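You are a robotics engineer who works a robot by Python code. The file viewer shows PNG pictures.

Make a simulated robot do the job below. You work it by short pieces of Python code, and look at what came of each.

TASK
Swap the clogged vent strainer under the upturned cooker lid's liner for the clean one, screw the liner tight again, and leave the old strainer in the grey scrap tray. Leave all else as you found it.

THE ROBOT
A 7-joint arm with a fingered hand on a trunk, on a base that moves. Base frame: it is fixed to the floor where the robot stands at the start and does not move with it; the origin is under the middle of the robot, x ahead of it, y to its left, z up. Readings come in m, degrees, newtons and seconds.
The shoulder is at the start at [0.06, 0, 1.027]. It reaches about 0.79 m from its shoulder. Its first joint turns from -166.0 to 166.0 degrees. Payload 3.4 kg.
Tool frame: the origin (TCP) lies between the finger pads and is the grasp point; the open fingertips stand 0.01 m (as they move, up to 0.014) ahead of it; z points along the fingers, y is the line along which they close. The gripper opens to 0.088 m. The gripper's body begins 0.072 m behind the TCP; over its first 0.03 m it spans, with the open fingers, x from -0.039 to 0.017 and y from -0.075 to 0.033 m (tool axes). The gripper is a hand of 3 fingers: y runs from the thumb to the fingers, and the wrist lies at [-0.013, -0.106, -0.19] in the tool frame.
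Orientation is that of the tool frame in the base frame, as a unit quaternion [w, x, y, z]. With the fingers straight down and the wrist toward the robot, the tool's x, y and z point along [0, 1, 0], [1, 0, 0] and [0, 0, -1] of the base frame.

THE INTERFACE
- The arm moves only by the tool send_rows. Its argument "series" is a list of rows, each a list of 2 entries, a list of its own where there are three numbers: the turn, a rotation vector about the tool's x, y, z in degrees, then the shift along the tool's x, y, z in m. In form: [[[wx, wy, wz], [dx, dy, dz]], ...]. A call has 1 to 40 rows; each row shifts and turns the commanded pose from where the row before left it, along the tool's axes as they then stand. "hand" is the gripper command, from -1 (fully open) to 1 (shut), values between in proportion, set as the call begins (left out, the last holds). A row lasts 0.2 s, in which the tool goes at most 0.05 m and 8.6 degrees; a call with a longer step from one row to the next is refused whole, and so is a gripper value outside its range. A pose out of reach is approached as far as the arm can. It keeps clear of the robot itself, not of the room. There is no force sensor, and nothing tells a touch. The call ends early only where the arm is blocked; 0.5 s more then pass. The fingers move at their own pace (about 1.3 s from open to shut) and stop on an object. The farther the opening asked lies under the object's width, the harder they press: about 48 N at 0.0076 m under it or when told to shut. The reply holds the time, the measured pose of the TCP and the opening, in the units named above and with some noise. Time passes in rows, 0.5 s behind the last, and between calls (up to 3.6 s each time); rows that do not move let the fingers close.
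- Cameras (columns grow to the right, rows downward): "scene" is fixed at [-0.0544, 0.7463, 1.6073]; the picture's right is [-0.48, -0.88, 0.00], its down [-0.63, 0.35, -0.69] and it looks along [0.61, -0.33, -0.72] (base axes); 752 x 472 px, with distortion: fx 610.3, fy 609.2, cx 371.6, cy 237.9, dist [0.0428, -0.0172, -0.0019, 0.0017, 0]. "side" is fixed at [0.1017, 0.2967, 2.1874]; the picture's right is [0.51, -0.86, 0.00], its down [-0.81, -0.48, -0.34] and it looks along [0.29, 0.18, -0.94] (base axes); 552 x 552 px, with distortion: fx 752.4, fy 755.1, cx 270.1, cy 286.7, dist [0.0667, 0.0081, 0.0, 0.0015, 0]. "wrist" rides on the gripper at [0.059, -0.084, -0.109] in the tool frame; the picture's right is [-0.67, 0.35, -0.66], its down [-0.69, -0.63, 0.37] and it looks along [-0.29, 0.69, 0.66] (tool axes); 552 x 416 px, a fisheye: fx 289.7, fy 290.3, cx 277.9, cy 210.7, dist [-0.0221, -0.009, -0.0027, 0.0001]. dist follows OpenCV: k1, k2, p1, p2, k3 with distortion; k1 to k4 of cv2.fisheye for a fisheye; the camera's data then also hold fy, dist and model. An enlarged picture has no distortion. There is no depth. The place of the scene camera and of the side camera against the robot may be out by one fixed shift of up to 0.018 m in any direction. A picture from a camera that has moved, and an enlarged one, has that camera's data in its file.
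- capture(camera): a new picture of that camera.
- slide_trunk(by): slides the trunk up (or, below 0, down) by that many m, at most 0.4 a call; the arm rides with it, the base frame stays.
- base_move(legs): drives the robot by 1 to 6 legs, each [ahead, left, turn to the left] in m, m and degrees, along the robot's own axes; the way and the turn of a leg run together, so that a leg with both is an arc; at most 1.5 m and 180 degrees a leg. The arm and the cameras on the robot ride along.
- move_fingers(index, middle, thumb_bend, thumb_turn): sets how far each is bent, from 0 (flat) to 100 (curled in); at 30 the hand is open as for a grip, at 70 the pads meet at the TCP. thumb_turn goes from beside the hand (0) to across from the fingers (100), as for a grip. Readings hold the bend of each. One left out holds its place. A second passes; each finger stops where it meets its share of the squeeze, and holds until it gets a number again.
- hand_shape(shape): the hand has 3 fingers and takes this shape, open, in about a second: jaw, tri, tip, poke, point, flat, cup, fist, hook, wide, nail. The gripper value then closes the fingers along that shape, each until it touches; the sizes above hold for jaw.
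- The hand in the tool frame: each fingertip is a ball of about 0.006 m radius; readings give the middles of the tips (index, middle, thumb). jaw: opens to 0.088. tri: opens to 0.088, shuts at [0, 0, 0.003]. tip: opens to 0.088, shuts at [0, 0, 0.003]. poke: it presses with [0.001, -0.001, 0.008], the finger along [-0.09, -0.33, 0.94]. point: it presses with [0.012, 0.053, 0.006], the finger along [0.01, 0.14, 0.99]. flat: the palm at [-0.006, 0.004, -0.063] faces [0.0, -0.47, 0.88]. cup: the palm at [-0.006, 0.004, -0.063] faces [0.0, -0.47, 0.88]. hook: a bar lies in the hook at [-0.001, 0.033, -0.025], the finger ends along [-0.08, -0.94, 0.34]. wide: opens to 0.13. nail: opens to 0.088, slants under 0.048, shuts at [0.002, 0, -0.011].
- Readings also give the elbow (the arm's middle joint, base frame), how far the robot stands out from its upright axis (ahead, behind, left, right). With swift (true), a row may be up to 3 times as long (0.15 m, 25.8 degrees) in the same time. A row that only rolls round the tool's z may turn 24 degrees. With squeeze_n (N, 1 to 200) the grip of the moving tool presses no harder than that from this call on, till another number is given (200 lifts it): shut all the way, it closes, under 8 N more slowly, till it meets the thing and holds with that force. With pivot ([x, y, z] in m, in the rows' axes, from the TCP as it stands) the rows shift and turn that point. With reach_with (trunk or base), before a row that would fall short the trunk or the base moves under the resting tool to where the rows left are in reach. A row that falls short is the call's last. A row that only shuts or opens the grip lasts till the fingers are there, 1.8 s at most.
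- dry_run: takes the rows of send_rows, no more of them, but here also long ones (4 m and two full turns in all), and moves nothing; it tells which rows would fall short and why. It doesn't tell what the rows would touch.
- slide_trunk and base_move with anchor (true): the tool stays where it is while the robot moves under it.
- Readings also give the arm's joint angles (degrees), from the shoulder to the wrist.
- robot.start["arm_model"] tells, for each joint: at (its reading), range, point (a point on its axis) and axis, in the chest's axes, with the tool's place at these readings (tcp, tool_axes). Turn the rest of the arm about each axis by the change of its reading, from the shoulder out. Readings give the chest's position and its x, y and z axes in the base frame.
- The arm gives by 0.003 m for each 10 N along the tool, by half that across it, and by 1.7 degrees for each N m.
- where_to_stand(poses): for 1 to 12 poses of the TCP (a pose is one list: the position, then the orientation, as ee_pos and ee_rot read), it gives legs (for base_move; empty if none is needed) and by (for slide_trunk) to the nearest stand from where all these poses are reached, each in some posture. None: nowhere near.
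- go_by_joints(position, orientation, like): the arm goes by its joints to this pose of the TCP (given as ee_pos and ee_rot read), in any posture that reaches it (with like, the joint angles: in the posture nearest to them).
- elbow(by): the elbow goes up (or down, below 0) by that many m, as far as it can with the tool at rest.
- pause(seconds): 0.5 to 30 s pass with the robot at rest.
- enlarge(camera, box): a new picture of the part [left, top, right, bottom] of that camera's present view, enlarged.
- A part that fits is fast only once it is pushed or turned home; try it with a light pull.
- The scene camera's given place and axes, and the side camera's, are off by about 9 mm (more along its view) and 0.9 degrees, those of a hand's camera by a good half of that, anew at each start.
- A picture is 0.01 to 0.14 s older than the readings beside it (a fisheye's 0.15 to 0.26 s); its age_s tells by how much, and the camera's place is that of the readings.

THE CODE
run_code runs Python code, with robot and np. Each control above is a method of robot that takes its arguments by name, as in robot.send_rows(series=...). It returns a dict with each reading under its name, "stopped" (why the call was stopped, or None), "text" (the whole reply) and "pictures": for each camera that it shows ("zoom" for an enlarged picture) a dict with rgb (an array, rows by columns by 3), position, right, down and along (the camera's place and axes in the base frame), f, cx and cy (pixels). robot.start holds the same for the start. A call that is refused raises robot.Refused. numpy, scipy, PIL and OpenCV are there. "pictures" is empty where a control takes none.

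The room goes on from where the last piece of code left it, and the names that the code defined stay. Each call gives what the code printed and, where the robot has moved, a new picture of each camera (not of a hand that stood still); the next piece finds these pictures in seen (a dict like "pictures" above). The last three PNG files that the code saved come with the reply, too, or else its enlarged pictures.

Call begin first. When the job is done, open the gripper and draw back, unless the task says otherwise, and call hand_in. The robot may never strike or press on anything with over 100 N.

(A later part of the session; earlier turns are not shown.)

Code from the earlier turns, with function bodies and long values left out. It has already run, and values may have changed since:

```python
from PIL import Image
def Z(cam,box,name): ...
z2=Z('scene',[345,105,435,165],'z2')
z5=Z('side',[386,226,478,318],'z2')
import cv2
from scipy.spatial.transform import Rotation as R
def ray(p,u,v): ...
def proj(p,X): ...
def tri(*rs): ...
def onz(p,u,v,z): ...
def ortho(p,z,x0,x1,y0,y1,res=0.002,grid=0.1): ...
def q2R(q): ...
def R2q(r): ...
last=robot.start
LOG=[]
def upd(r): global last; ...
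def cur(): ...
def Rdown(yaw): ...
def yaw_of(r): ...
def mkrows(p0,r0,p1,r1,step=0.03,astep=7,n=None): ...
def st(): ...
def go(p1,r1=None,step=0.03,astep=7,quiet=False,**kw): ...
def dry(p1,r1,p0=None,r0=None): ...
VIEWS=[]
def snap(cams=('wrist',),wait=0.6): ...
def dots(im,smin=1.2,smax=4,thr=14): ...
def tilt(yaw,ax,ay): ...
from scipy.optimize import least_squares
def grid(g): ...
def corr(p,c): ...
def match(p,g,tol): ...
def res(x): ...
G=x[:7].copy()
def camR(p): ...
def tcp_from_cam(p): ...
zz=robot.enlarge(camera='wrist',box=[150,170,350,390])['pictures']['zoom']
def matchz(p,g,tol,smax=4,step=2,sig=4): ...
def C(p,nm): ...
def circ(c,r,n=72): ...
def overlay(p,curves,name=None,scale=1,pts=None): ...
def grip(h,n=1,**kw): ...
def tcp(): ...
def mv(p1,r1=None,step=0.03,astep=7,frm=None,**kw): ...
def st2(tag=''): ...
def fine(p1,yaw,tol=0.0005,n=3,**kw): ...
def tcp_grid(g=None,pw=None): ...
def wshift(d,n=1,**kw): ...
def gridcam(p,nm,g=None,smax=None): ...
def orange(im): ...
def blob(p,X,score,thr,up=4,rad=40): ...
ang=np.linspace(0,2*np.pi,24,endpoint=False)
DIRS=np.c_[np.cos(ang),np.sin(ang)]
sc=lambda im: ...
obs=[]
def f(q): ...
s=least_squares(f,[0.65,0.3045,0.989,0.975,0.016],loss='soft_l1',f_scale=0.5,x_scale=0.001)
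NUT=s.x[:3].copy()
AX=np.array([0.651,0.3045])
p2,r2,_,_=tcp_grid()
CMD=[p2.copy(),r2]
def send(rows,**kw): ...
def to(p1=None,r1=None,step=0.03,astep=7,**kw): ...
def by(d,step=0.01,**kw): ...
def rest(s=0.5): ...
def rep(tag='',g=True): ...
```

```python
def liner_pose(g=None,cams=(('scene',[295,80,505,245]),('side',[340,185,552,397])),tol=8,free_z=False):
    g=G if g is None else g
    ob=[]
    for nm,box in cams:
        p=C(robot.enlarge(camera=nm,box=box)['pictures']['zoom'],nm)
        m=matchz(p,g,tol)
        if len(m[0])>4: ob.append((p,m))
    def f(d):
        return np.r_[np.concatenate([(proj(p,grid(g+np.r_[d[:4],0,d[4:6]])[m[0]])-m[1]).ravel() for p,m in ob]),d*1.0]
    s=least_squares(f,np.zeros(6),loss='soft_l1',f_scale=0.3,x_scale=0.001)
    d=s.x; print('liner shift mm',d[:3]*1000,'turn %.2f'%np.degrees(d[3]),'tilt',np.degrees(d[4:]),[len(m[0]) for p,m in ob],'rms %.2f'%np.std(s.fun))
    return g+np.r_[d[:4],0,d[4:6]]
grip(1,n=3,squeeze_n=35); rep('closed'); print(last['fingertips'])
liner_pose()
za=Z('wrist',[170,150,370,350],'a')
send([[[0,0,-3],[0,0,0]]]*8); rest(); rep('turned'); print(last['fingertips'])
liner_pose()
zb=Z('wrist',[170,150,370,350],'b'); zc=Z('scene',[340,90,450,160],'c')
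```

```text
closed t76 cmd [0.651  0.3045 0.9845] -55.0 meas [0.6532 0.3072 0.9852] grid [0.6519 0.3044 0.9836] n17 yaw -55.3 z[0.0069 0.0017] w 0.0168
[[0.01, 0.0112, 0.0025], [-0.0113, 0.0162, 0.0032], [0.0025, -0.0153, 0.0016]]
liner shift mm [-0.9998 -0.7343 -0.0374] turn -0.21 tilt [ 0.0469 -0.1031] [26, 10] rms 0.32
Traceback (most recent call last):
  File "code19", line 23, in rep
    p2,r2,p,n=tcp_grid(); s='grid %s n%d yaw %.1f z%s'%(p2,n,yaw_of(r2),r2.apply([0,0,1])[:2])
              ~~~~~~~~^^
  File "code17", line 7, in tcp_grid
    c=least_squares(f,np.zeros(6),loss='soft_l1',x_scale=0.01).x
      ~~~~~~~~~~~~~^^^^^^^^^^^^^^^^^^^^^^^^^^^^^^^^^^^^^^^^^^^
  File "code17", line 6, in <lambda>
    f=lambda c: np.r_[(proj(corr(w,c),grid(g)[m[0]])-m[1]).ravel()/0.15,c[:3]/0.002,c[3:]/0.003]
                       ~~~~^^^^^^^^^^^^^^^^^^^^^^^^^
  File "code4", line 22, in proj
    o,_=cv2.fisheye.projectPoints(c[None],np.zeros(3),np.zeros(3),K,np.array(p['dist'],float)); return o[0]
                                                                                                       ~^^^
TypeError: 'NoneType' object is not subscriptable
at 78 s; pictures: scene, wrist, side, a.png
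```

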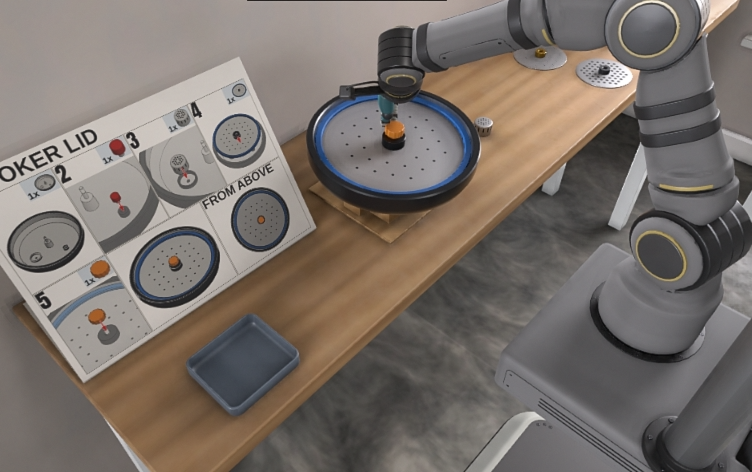

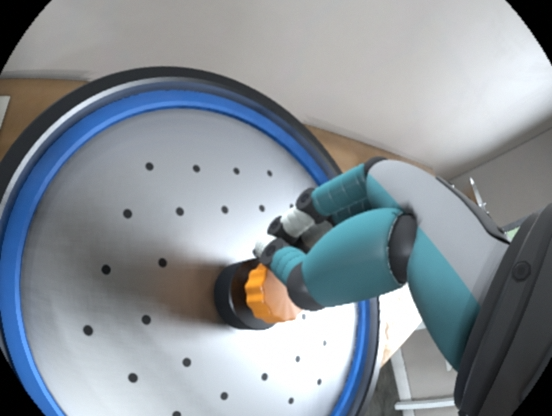

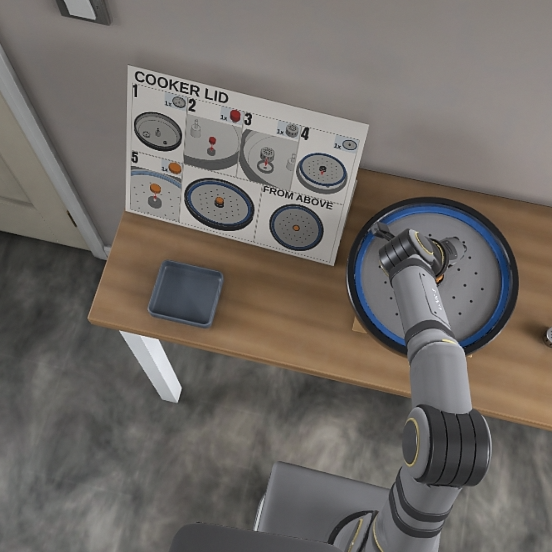

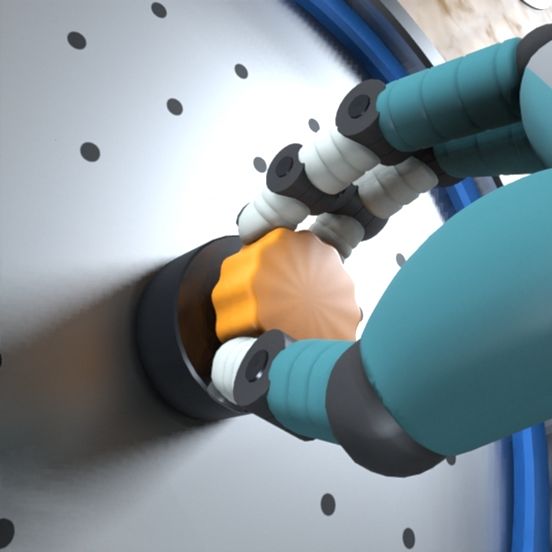

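```python
print(last['text'])
zb=Z('wrist',[170,150,370,350],'b'); zc=Z('scene',[340,90,450,160],'c'); zd=Z('scene',[295,80,505,245],'d')
G2=liner_pose(tol=24)
```

```text
time_s: 78.3
ee_pos: [0.6576, 0.3014, 0.9885]
ee_rot: [0.001, 0.872, 0.489, 0.001]
gripper_width: 0.0051
shape: tri
bend: [70.0, 70.0, 70.0, 97.0]
fingertips: [[0.0086, 0.0059, 0.0028], [-0.0069, 0.0074, 0.0019], [0.0089, 0.0043, -0.0034]]
joint angles: [12.8, 22.4, 25.9, 98.3, -54.4, 53.2, 89.9]
elbow: [0.3145, 0.1877, 1.2942]
trunk travel left (down, up): [-0.54, 0.05]
robot x, y, heading: [0.1289, 0.1417, 17.9]
stands out: [0.583, 0.26, 0.278, 0.265]
chest position: [0.1334, 0.1451, 1.0666]
chest axes: [[0.9535, 0.3015, -0.0014], [-0.3015, 0.9535, 0.0005], [0.0015, -0.0001, 1.0]]
liner shift mm [-4.6722 -2.7764  4.9548] turn -0.16 tilt [ 1.2855 -4.1014] [21, 16] rms 2.12
at 78 s; pictures: b.png, c.png, d.png
```

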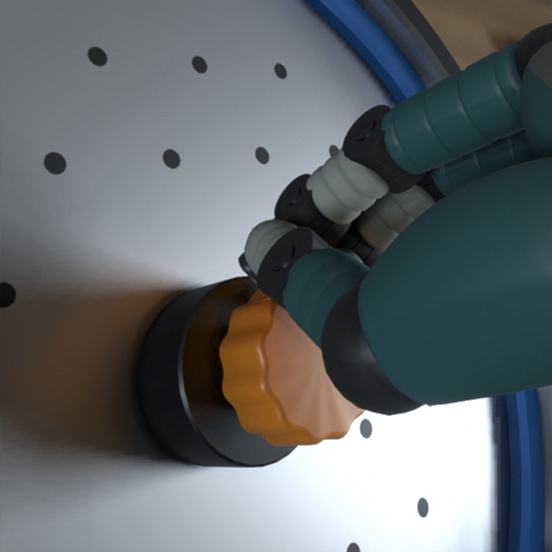

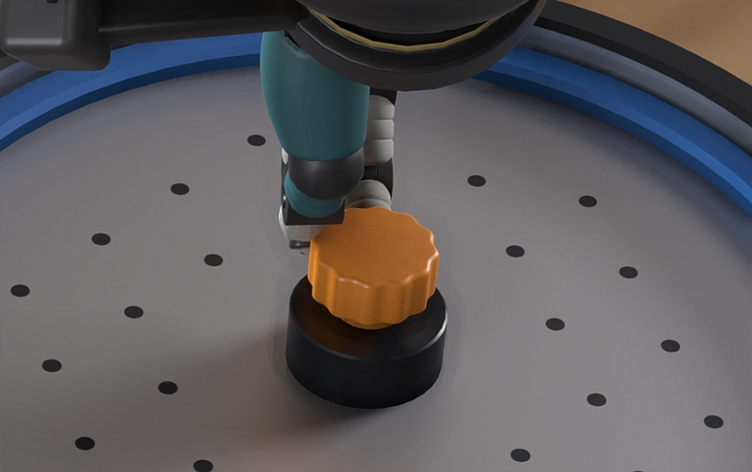

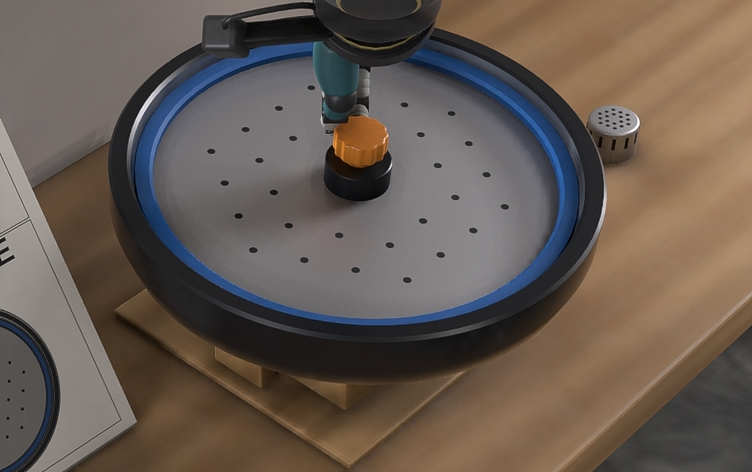

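```python
by([0.018,0,0.002],step=0.0015); rest()
print(last['ee_pos'],last['fingertips'])
by([0.004,0,0.035],step=0.003); grip(-0.3); rest()
G2=liner_pose(tol=16)
zd=Z('scene',[295,80,505,245],'d')
```

```text
[0.6723, 0.3023, 0.9875] [[0.0067, -0.0009, 0.0022], [-0.0079, -0.0057, -0.0013], [0.0008, 0.0122, -0.0047]]
liner shift mm [-1.9918  2.9067 -0.0251] turn -0.21 tilt [-0.0001 -0.006 ] [29, 16] rms 0.56
at 87 s; pictures: scene, wrist, side, d.png
```

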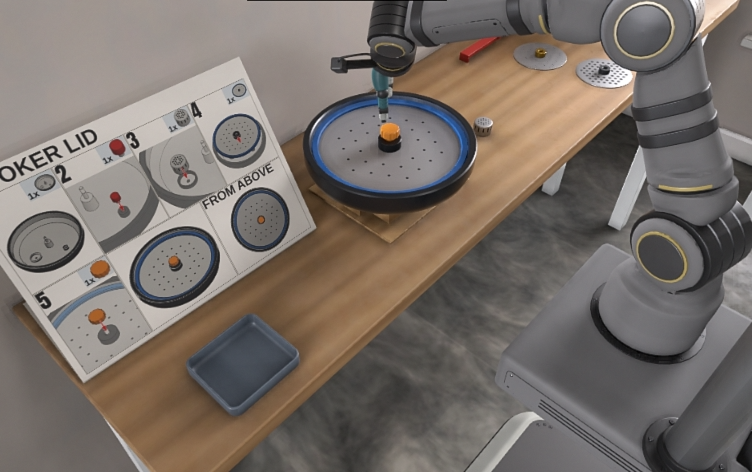

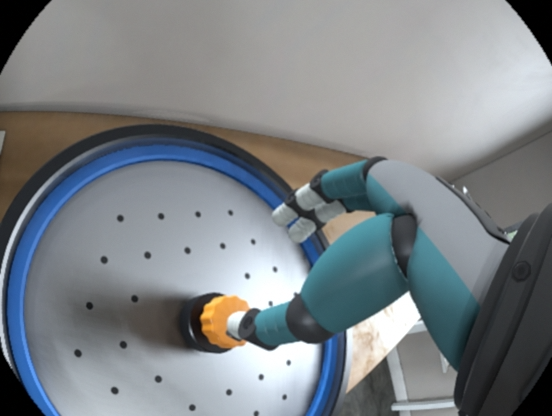

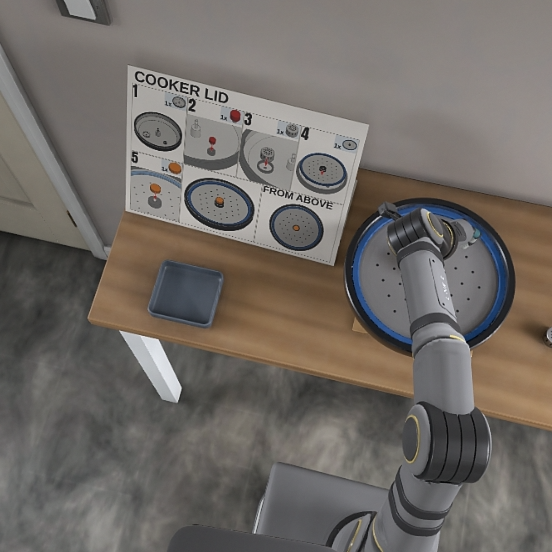

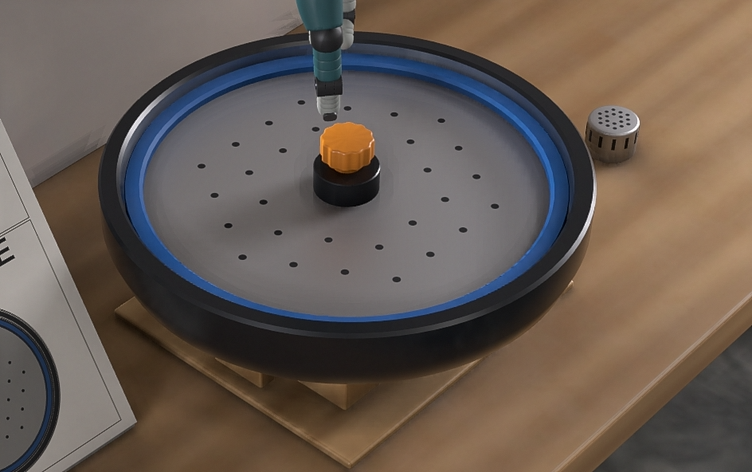

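```python
w=C(za,'wrist'); p,r=tcp_from_cam(za)
tips=np.array([[0.01, 0.0112, 0.0025], [-0.0113, 0.0162, 0.0032], [0.0025, -0.0153, 0.0016]])
def ball(p,c,rad=0.006,n=60):
    d=c-p['position']; d/=np.linalg.norm(d); a=np.cross(d,[0,0,1.]); a/=np.linalg.norm(a); b=np.cross(d,a)
    t=np.linspace(0,2*np.pi,n)[:,None]; return c+rad*(np.cos(t)*a+np.sin(t)*b)
c=[0.650,0.3038]
overlay(w,[ball(w,p+r.apply(t)) for t in tips]+[circ([*c,0.988],0.016,150),circ([*c,0.975],0.016,150)],'a',2)
print(p,r.inv().apply(np.array([*c,0.9815])-p))
zs=C(Z('scene',[345,85,435,155],'b'),'scene'); p,r=tcp()
overlay(zs,[ball(zs,p+r.apply(t)) for t in last['fingertips']]+[circ([*G2[:2],0.988],0.016,150),circ([*G2[:2],0.975],0.016,150)],'b',1.5)
for l in LOG[-12:]: print(l['time_s'],l['ee_pos'],l['gripper_width'],l['bend'],l['fingertips'])
```

```text
[0.6532 0.3069 0.9845] [-0.0045  0.0007  0.003 ]
70.9 [0.6523, 0.3054, 1.0016] 0.0575 [44.0, 44.0, 44.0, 99.0] [[0.0071, 0.0337, 0.0032], [-0.0076, 0.0344, 0.0028], [0.0003, -0.0354, 0.0032]]
71.4 [0.6522, 0.3053, 1.0016] 0.0575 [44.0, 44.0, 44.0, 99.0] [[0.0071, 0.0337, 0.0032], [-0.0076, 0.0344, 0.0028], [0.0003, -0.0354, 0.0032]]
72.5 [0.652, 0.3034, 0.9853] 0.0575 [44.0, 44.0, 44.0, 99.0] [[0.0071, 0.0337, 0.0032], [-0.0076, 0.0344, 0.0028], [0.0003, -0.0354, 0.0032]]
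73.0 [0.6522, 0.3042, 0.9865] 0.0575 [44.0, 44.0, 44.0, 99.0] [[0.0071, 0.0337, 0.0032], [-0.0076, 0.0344, 0.0028], [0.0003, -0.0354, 0.0032]]
75.6 [0.6531, 0.3074, 0.9859] 0.0168 [66.0, 60.0, 59.0, 100.0] [[0.01, 0.0112, 0.0025], [-0.0113, 0.0162, 0.0032], [0.0025, -0.0153, 0.0016]]
77.8 [0.6562, 0.3043, 0.9869] 0.0106 [71.0, 70.0, 68.0, 97.0] [[0.0066, 0.0054, 0.0008], [-0.0073, 0.0077, 0.0001], [0.0088, 0.0035, -0.0043]]
78.3 [0.6576, 0.3014, 0.9885] 0.0051 [70.0, 70.0, 70.0, 97.0] [[0.0086, 0.0059, 0.0028], [-0.0069, 0.0074, 0.0019], [0.0089, 0.0043, -0.0034]]
81.5 [0.6723, 0.3029, 0.988] 0.0 [72.0, 75.0, 84.0, 100.0] [[0.0074, -0.0029, 0.0005], [-0.0071, -0.006, -0.002], [0.0008, 0.0122, -0.0047]]
82.2 [0.6723, 0.3023, 0.9875] 0.0 [71.0, 75.0, 84.0, 100.0] [[0.0067, -0.0009, 0.0022], [-0.0079, -0.0057, -0.0013], [0.0008, 0.0122, -0.0047]]
85.0 [0.6739, 0.3038, 1.0235] 0.0 [73.0, 77.0, 80.0, 100.0] [[0.0071, -0.0042, 0.0007], [-0.0088, -0.0103, -0.0036], [0.0005, 0.0153, -0.0069]]
86.2 [0.674, 0.3038, 1.0235] 0.0568 [44.0, 44.0, 44.0, 99.0] [[0.0079, 0.0345, 0.0028], [-0.0066, 0.0344, 0.0023], [-0.0002, -0.0352, 0.0031]]
86.7 [0.674, 0.3038, 1.0235] 0.0575 [44.0, 44.0, 44.0, 99.0] [[0.0079, 0.0345, 0.0028], [-0.0066, 0.0344, 0.0023], [-0.0002, -0.0352, 0.0031]]
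at 87 s; pictures: a.png, b.png
```

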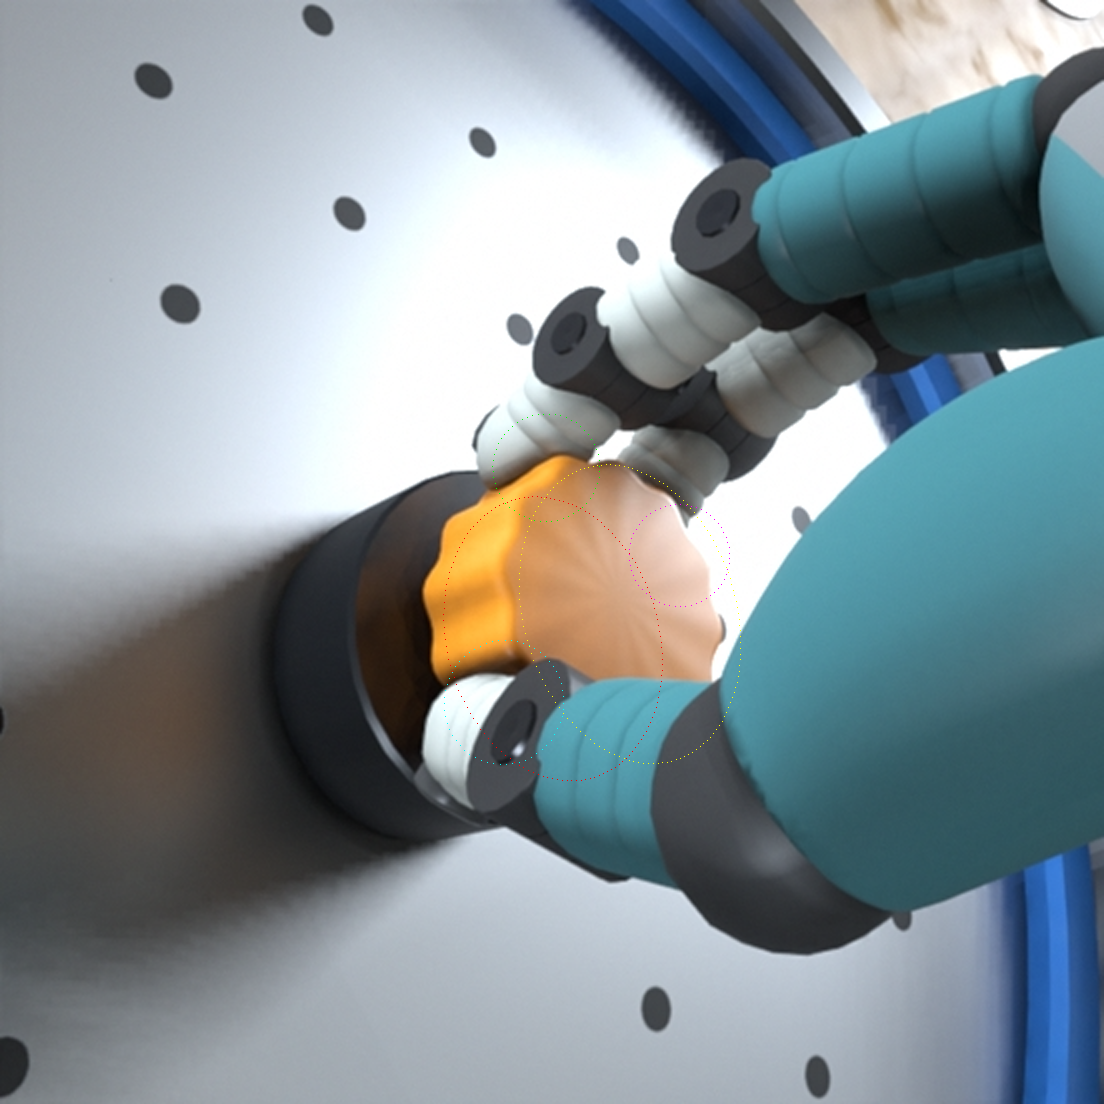

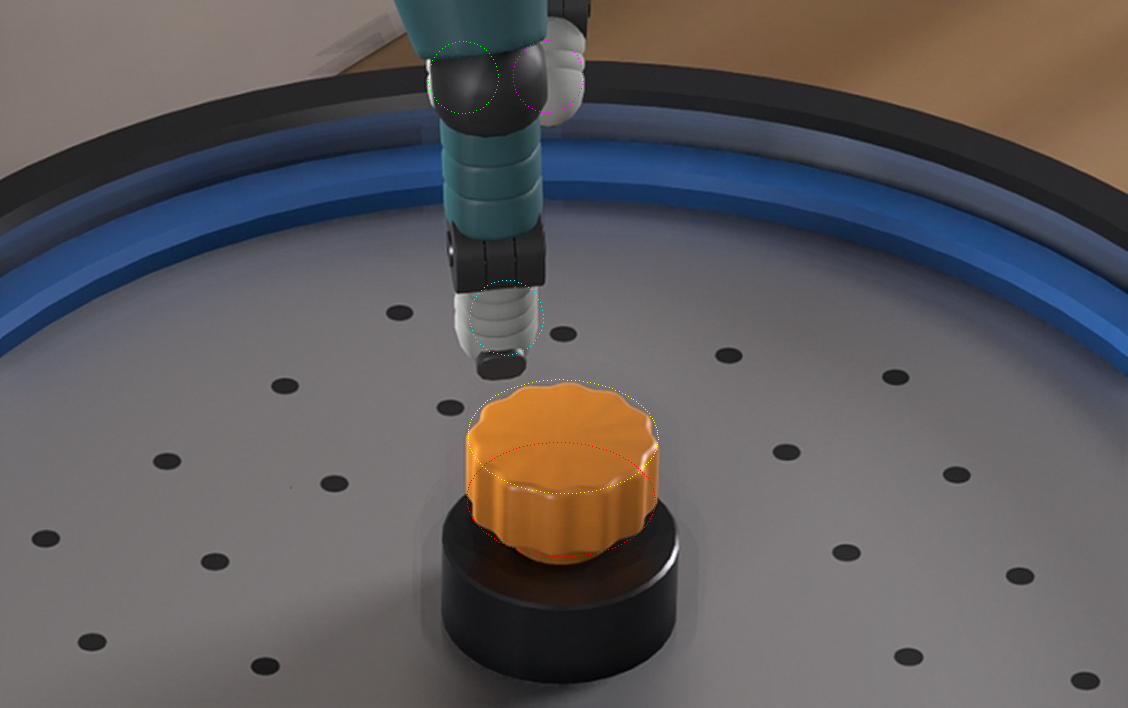

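```python
from scipy.ndimage import map_coordinates
def nut_phase(w,c,ztop,span=75,show=None,N=12):
    # far-side outline of the top face
    v=np.array([c[0],c[1]])-w['position'][:2]; a0=np.arctan2(v[1],v[0])
    A=a0+np.radians(np.linspace(-span,span,151)); rr=np.linspace(0.011,0.021,101)
    P=np.stack([c[0]+np.cos(A)[:,None]*rr,c[1]+np.sin(A)[:,None]*rr,np.full((len(A),len(rr)),ztop)],-1)
    uv=proj(w,P.reshape(-1,3)); f=w['rgb'].astype(float); s=map_coordinates(f[...,0]-f[...,2],[uv[:,1],uv[:,0]],order=1).reshape(len(A),-1)
    thr=0.5*np.median(s[:,:10]); rad=np.array([rr[np.argmax(x<thr)] for x in s]); ok=(rad>0.0125)&(rad<0.02)
    B=np.c_[np.ones(len(A)),np.cos(A),np.sin(A),np.cos(N*A),np.sin(N*A)]
    k=least_squares(lambda k:(B@k-rad)[ok]*1000,np.r_[0.015,0,0,0,0],loss='soft_l1',f_scale=0.1).x
    return (np.degrees(np.arctan2(k[4],k[3]))/N)%(360/N), np.hypot(k[3],k[4])*1000, k[:3]*1000, int(ok.sum())
print('before',nut_phase(C(z2,'scene'),AX,0.9875),nut_phase(C(z5,'side'),AX,0.9875),nut_phase(C(zz,'wrist'),AX,0.9875))
print('now',nut_phase(zs,G2[:2],0.9875))
G1=G.copy(); G=G2.copy()
to([G[0],G[1],1.03],17.5); rest(); rep()
zw=C(Z('wrist',[170,200,330,360],'a'),'wrist'); print(nut_phase(zw,G[:2],0.9875))
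zs=C(Z('scene',[345,105,435,165],'b'),'scene'); print(nut_phase(zs,G[:2],0.9875))
G2=liner_pose()
```

```text
before (np.float64(2.412502944337171), np.float64(0.4899437740102764), array([15.4177,  0.0511, -0.2098]), 151) (np.float64(1.6258427918220795), np.float64(0.506253198882268), array([15.8048, -0.5997, -0.3652]), 151) (np.float64(1.1447818764751467), np.float64(0.4828127956988161), array([15.3578,  0.0535, -0.7903]), 151)
now (np.float64(24.248787584800287), np.float64(0.48434861933086437), array([15.4302,  0.0368,  0.0346]), 151)
 t89 cmd [0.6489 0.3072 1.03  ] 17.5 meas [0.6497 0.3075 1.0326] grid [0.6505 0.3072 1.0314] n28 yaw 17.1 z[-0.0087  0.0026] w 0.0575
(np.float64(22.844685295667603), np.float64(0.4771865383390003), array([15.7838,  0.7102, -0.6284]), 151)
(np.float64(24.340241734514844), np.float64(0.48764209288605614), array([15.4167,  0.1878, -0.0052]), 151)
liner shift mm [-0.0623  0.0291  0.0503] turn -0.01 tilt [0.0024 0.0157] [29, 19] rms 0.94
at 89 s; pictures: scene, wrist, side, a.png, b.png
```

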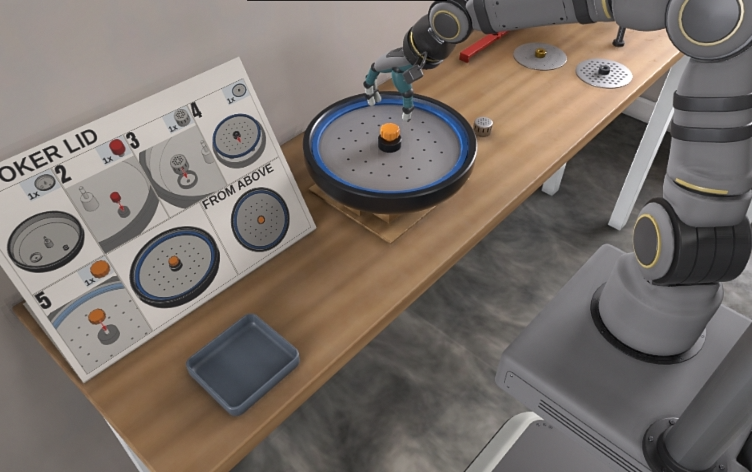

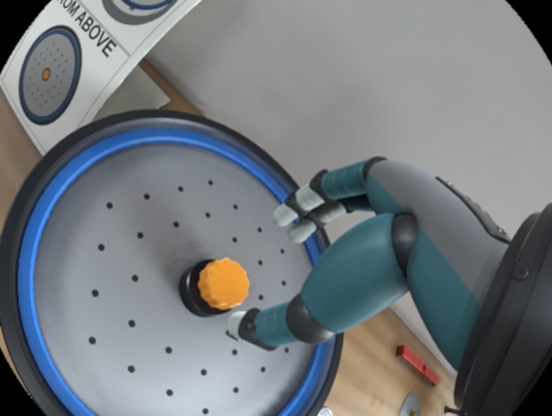

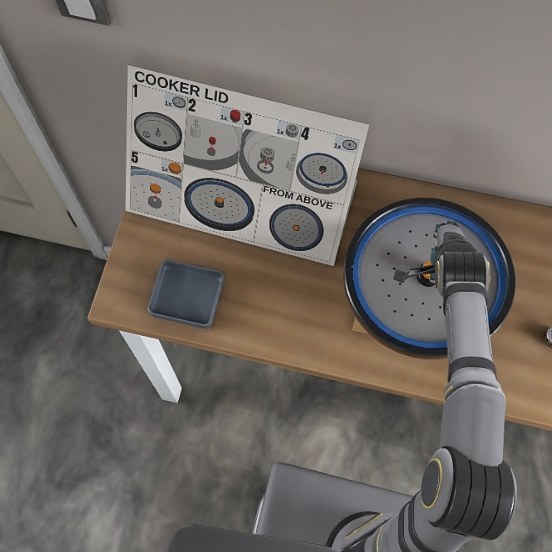

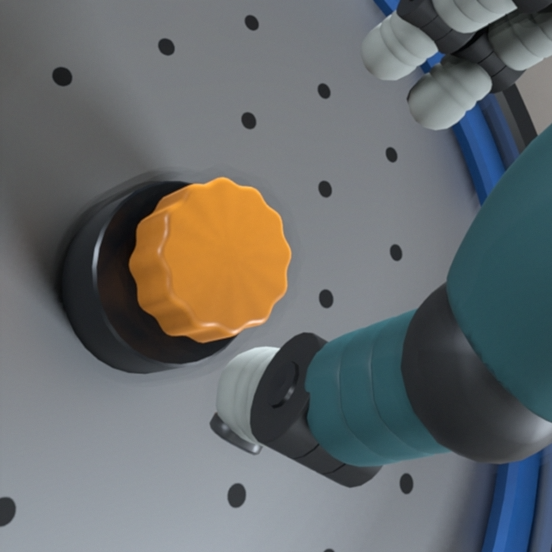

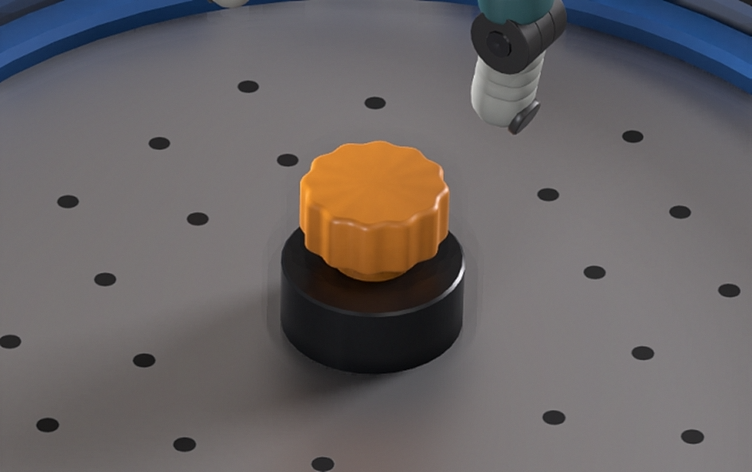

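```python
G=G2.copy(); AX=G[:2]+[0.0001,0.0001]
def rep(tag='',g=True):
    s=''
    try:
        assert g
        p2,r2,p,n=tcp_grid(); s='grid %s n%d yaw %.1f z%s'%(p2,n,yaw_of(r2),r2.apply([0,0,1])[:2])
    except Exception as e: p,r2=tcp(); s='yaw %.1f z%s'%(yaw_of(r2),r2.apply([0,0,1])[:2])
    print(tag,'t%.0f'%last['time_s'],'cmd',CMD[0],'%.1f'%yaw_of(CMD[1]),'meas',(p+cur()[0])/2,s,'w',last['gripper_width'])
def tips(): return np.round(np.array(last['fingertips'])*1000,1).tolist()
to([*AX,1.01],-45); grip(-0.1); rep()
to([*AX,0.984],-45,step=0.005); rest(); rep()
grip(1,n=3,squeeze_n=10); rest(); rep('closed'); print(tips())
liner_pose()
za=Z('wrist',[190,170,350,330],'a'); zc=Z('scene',[345,105,435,165],'c')
```

```text
t92 cmd [0.6489 0.3074 1.01  ] -45.0 meas [0.6501 0.3073 1.0121] grid [0.6498 0.3063 1.0107] n26 yaw -45.3 z[0.001  0.0036] w 0.0414
 t94 cmd [0.6489 0.3074 0.984 ] -45.0 meas [0.6507 0.3078 0.9858] grid [0.6493 0.3071 0.985 ] n22 yaw -45.2 z[0.0013 0.004 ] w 0.0484
closed t97 cmd [0.6489 0.3074 0.984 ] -45.0 meas [0.6505 0.3077 0.9856] grid [0.6496 0.3073 0.9844] n21 yaw -45.2 z[0.0017 0.0039] w 0.024
[[7.0, 16.5, 2.6], [-6.7, 17.0, 2.7], [1.2, -19.1, 1.5]]
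liner shift mm [ 0.018  -0.0058 -0.0702] turn -0.00 tilt [-0.0092  0.0114] [28, 13] rms 0.55
at 97 s; pictures: scene, wrist, side, a.png, c.png
```

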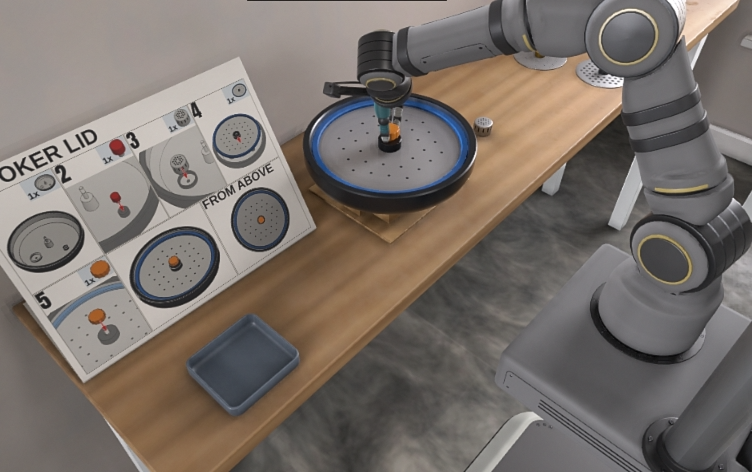

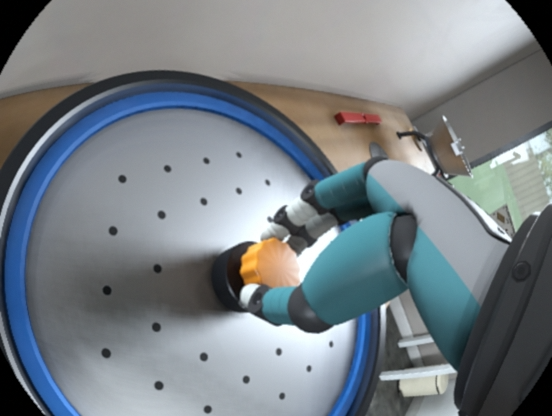

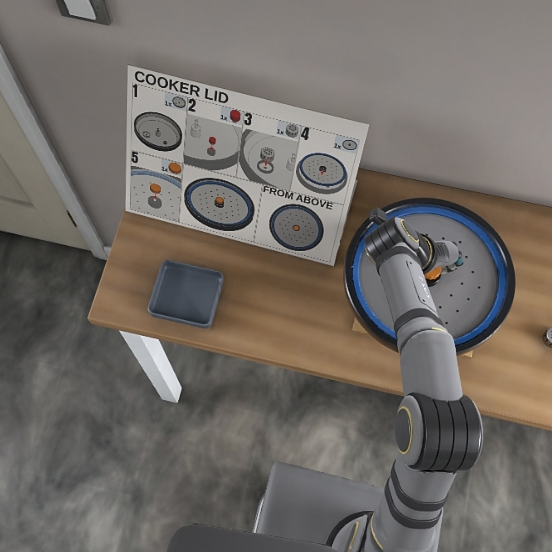

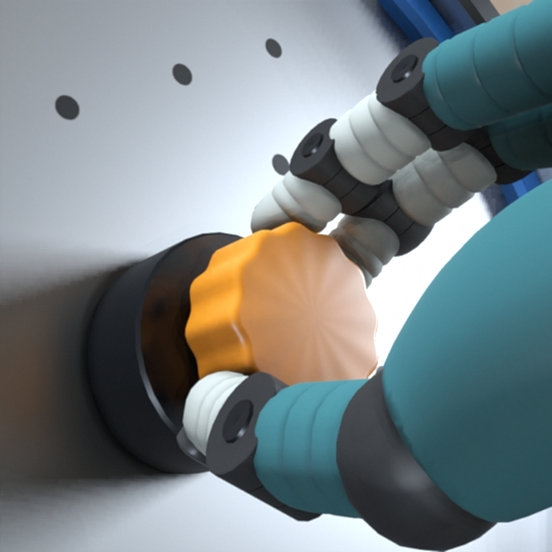

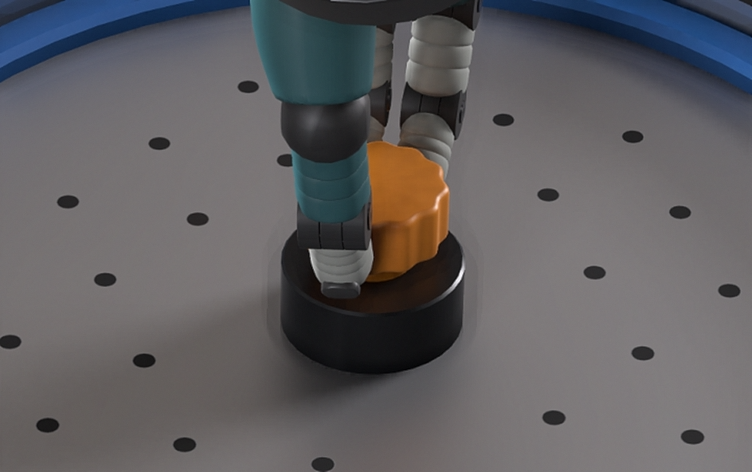

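```python
def nutph(box=[345,105,435,165],z=0.9875,name='c'):
    zs=C(Z('scene',box,name),'scene'); k=nut_phase(zs,G[:2],z); return 'phase %.1f amp %.2f'%(k[0],k[1])+str(k[2])+' n%d'%k[3]
def turn(deg,chunk=15,rate=3,dz=0,lim=4.5,verbose=True):
    done=0
    while abs(done)<abs(deg)-1e-6:
        a=np.sign(deg)*min(chunk,abs(deg)-abs(done)); n=int(np.ceil(abs(a)/rate))
        r=send([[[0,0,float(-a/n)],[0,0,float(-dz*a/deg/n)]]]*n); done+=a
        t=np.array(tips())
        if verbose: print('yaw %.1f'%yaw_of(cur()[1]),cur()[0],last['gripper_width'],t.tolist())
        if r.get('stopped') or abs(t[2,0])>lim or last['gripper_width']<0.017: print('halt'); return False
    return True
print(nutph())
turn(15); print(nutph())
turn(15); print(nutph())
liner_pose(); za=Z('wrist',[190,170,350,330],'a')
```

```text
phase 24.9 amp 0.50[15.633   0.0773  0.0936] n84
yaw -30.0 [0.6497 0.3075 0.9862] 0.0229 [[7.0, 16.5, 2.6], [-6.7, 17.0, 2.7], [2.0, -19.5, 3.0]]
phase 0.6 amp 46.56[  22.391  -188.6084 -256.2139] n4
yaw -15.1 [0.6506 0.3077 0.9863] 0.0234 [[7.0, 16.5, 2.6], [-6.7, 17.0, 2.7], [1.5, -20.0, 3.2]]
phase 0.0 amp 0.00[15.  0.  0.] n0
liner shift mm [ 0.4023 -1.0501 -0.1387] turn 0.27 tilt [0.0042 0.0138] [28, 19] rms 0.96
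at 100 s; pictures: scene, wrist, side, c.png, a.png
```

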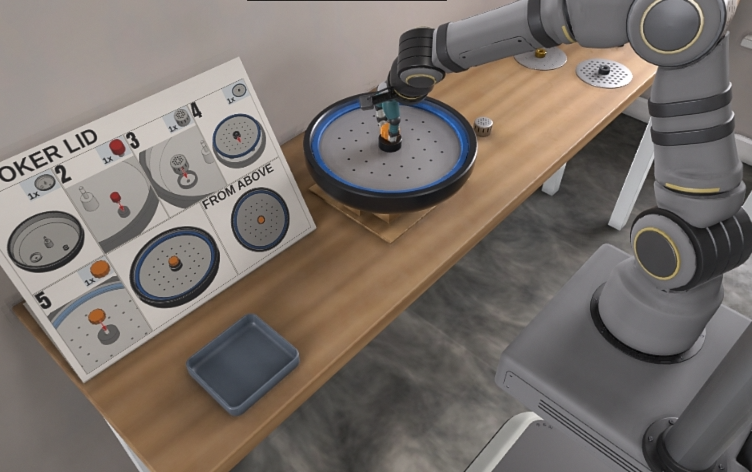

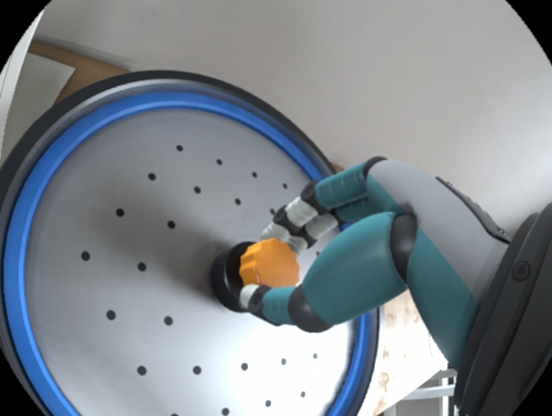

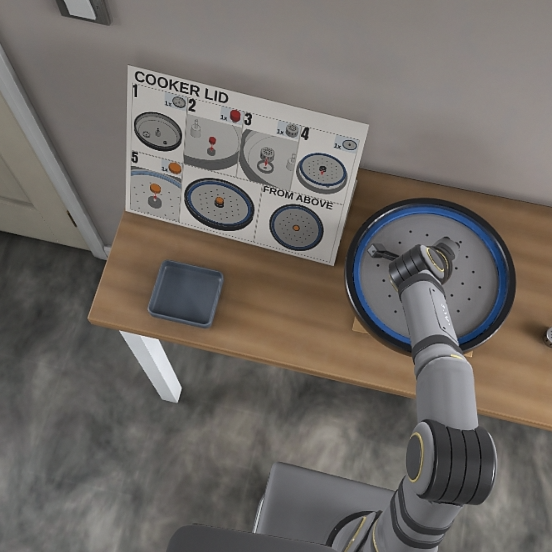

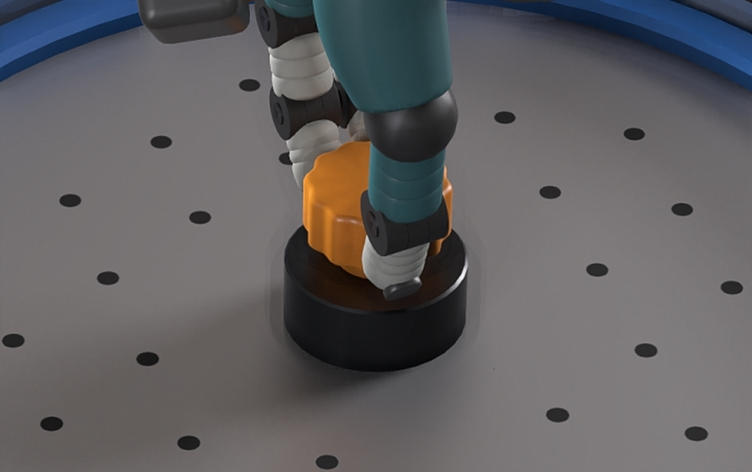

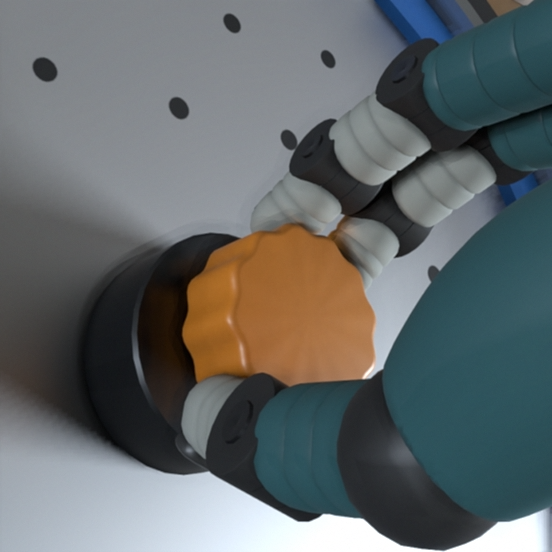

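```python
def wz(box=[225,215,315,305]): return robot.enlarge(camera='wrist',box=box)['pictures']['zoom']
def sheet(ps,name,cols=3,size=368):
    ims=[cv2.resize(p['rgb'] if isinstance(p,dict) else p,(size,int(size*(p['rgb'] if isinstance(p,dict) else p).shape[0]/(p['rgb'] if isinstance(p,dict) else p).shape[1])),interpolation=cv2.INTER_AREA) for p in ps]
    h=max(i.shape[0] for i in ims); ims=[np.pad(i,((0,h-i.shape[0]),(0,0),(0,0))) for i in ims]
    while len(ims)%cols: ims.append(np.zeros_like(ims[0]))
    Image.fromarray(np.vstack([np.hstack(ims[i:i+cols]) for i in range(0,len(ims),cols)])).save(name+'.png')
ps=[wz()]
for a in [15,20,25,25,25]:
    ok=turn(a,chunk=25); ps.append(wz())
    if not ok: break
sheet(ps,'a'); liner_pose(); print(nutph())
```

```text
yaw -0.2 [0.6503 0.3082 0.986 ] 0.0234 [[7.0, 16.5, 2.6], [-6.7, 17.0, 2.7], [-0.4, -20.1, 1.6]]
yaw 20.0 [0.6494 0.3074 0.9871] 0.0234 [[7.0, 16.5, 2.6], [-6.7, 17.0, 2.7], [-0.4, -20.1, 1.6]]
yaw 44.7 [0.6496 0.3076 0.9875] 0.0205 [[8.4, 14.5, 2.6], [-7.4, 16.0, 2.9], [0.0, -20.4, 3.0]]
yaw 70.0 [0.649  0.3053 0.9869] 0.02 [[8.5, 16.0, 4.3], [-7.8, 16.8, 4.5], [0.0, -20.4, 3.0]]
yaw 94.7 [0.6493 0.3051 0.9869] 0.0204 [[7.8, 14.0, 2.8], [-6.7, 16.4, 4.6], [0.7, -20.1, 3.0]]
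liner shift mm [ 1.9107 -2.1361 -0.0207] turn 0.59 tilt [-0.0128 -0.0115] [24, 24] rms 0.56
phase 19.4 amp 0.41[13.0007  3.9342 -4.6987] n122
at 110 s; pictures: scene, wrist, side, a.png, c.png
```

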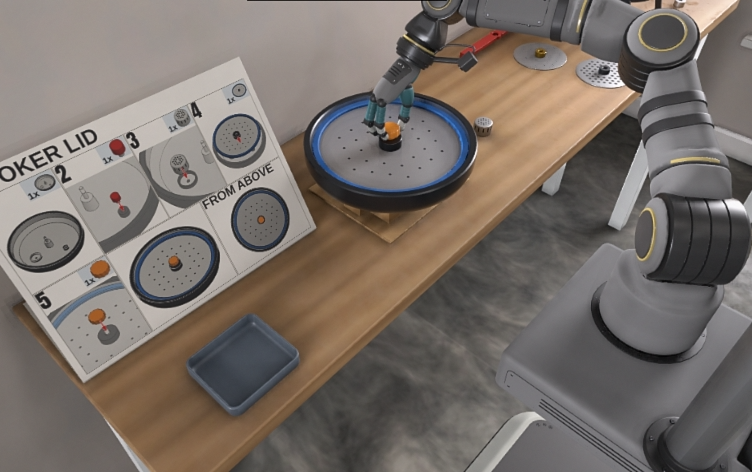

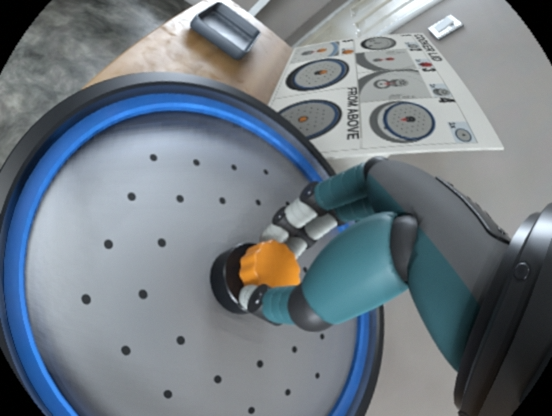

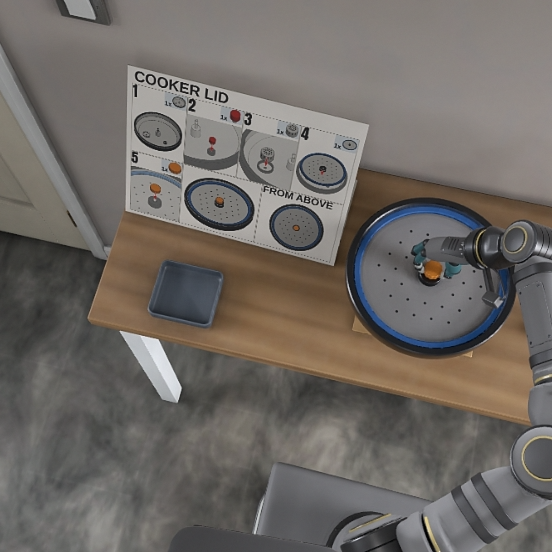

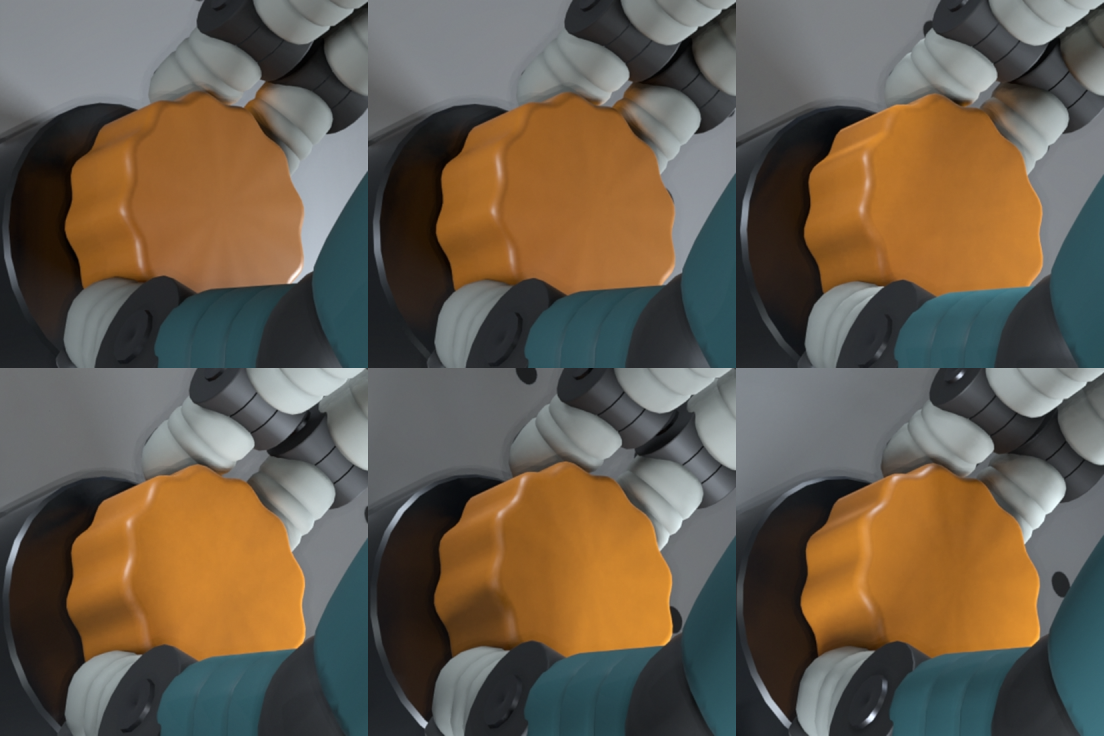

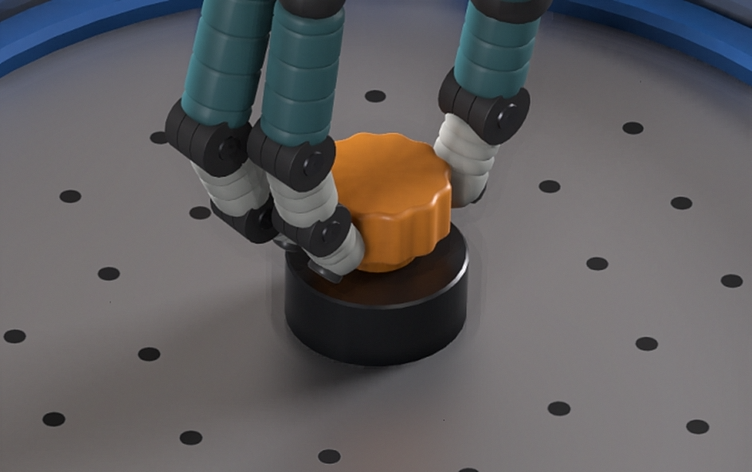

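```python
def sz(box=[365,112,417,156]): return robot.enlarge(camera='scene',box=box)['pictures']['zoom']
ps=[sz()]
by([0,0,0.0025],step=0.001); rest(); ps.append(sz()); print(cur()[0],tips()); liner_pose()
by([0,0,-0.0025],step=0.001); rest()
grip(-0.15,n=2); rest(); print(tips()); ps.append(sz())
G=liner_pose(); ps.append(sz())
sheet(ps,'a',cols=2,size=560)
print(nutph())
```

```text
[0.6486 0.3058 0.9875] [[7.0, 16.4, 2.7], [-6.7, 16.4, 4.6], [0.7, -20.1, 3.0]]
liner shift mm [ 2.2175 -2.1073  0.0001] turn 0.65 tilt [-0.0245  0.0115] [26, 25] rms 1.19
[[8.7, 31.5, 3.7], [-6.8, 31.7, 3.9], [-0.7, -31.6, 3.1]]
liner shift mm [ 2.23   -2.0917 -0.0191] turn 0.66 tilt [-0.0032  0.0145] [24, 23] rms 0.62
phase 14.9 amp 0.46[15.36    0.9458 -0.3507] n151
at 114 s; pictures: scene, wrist, side, a.png, c.png
```

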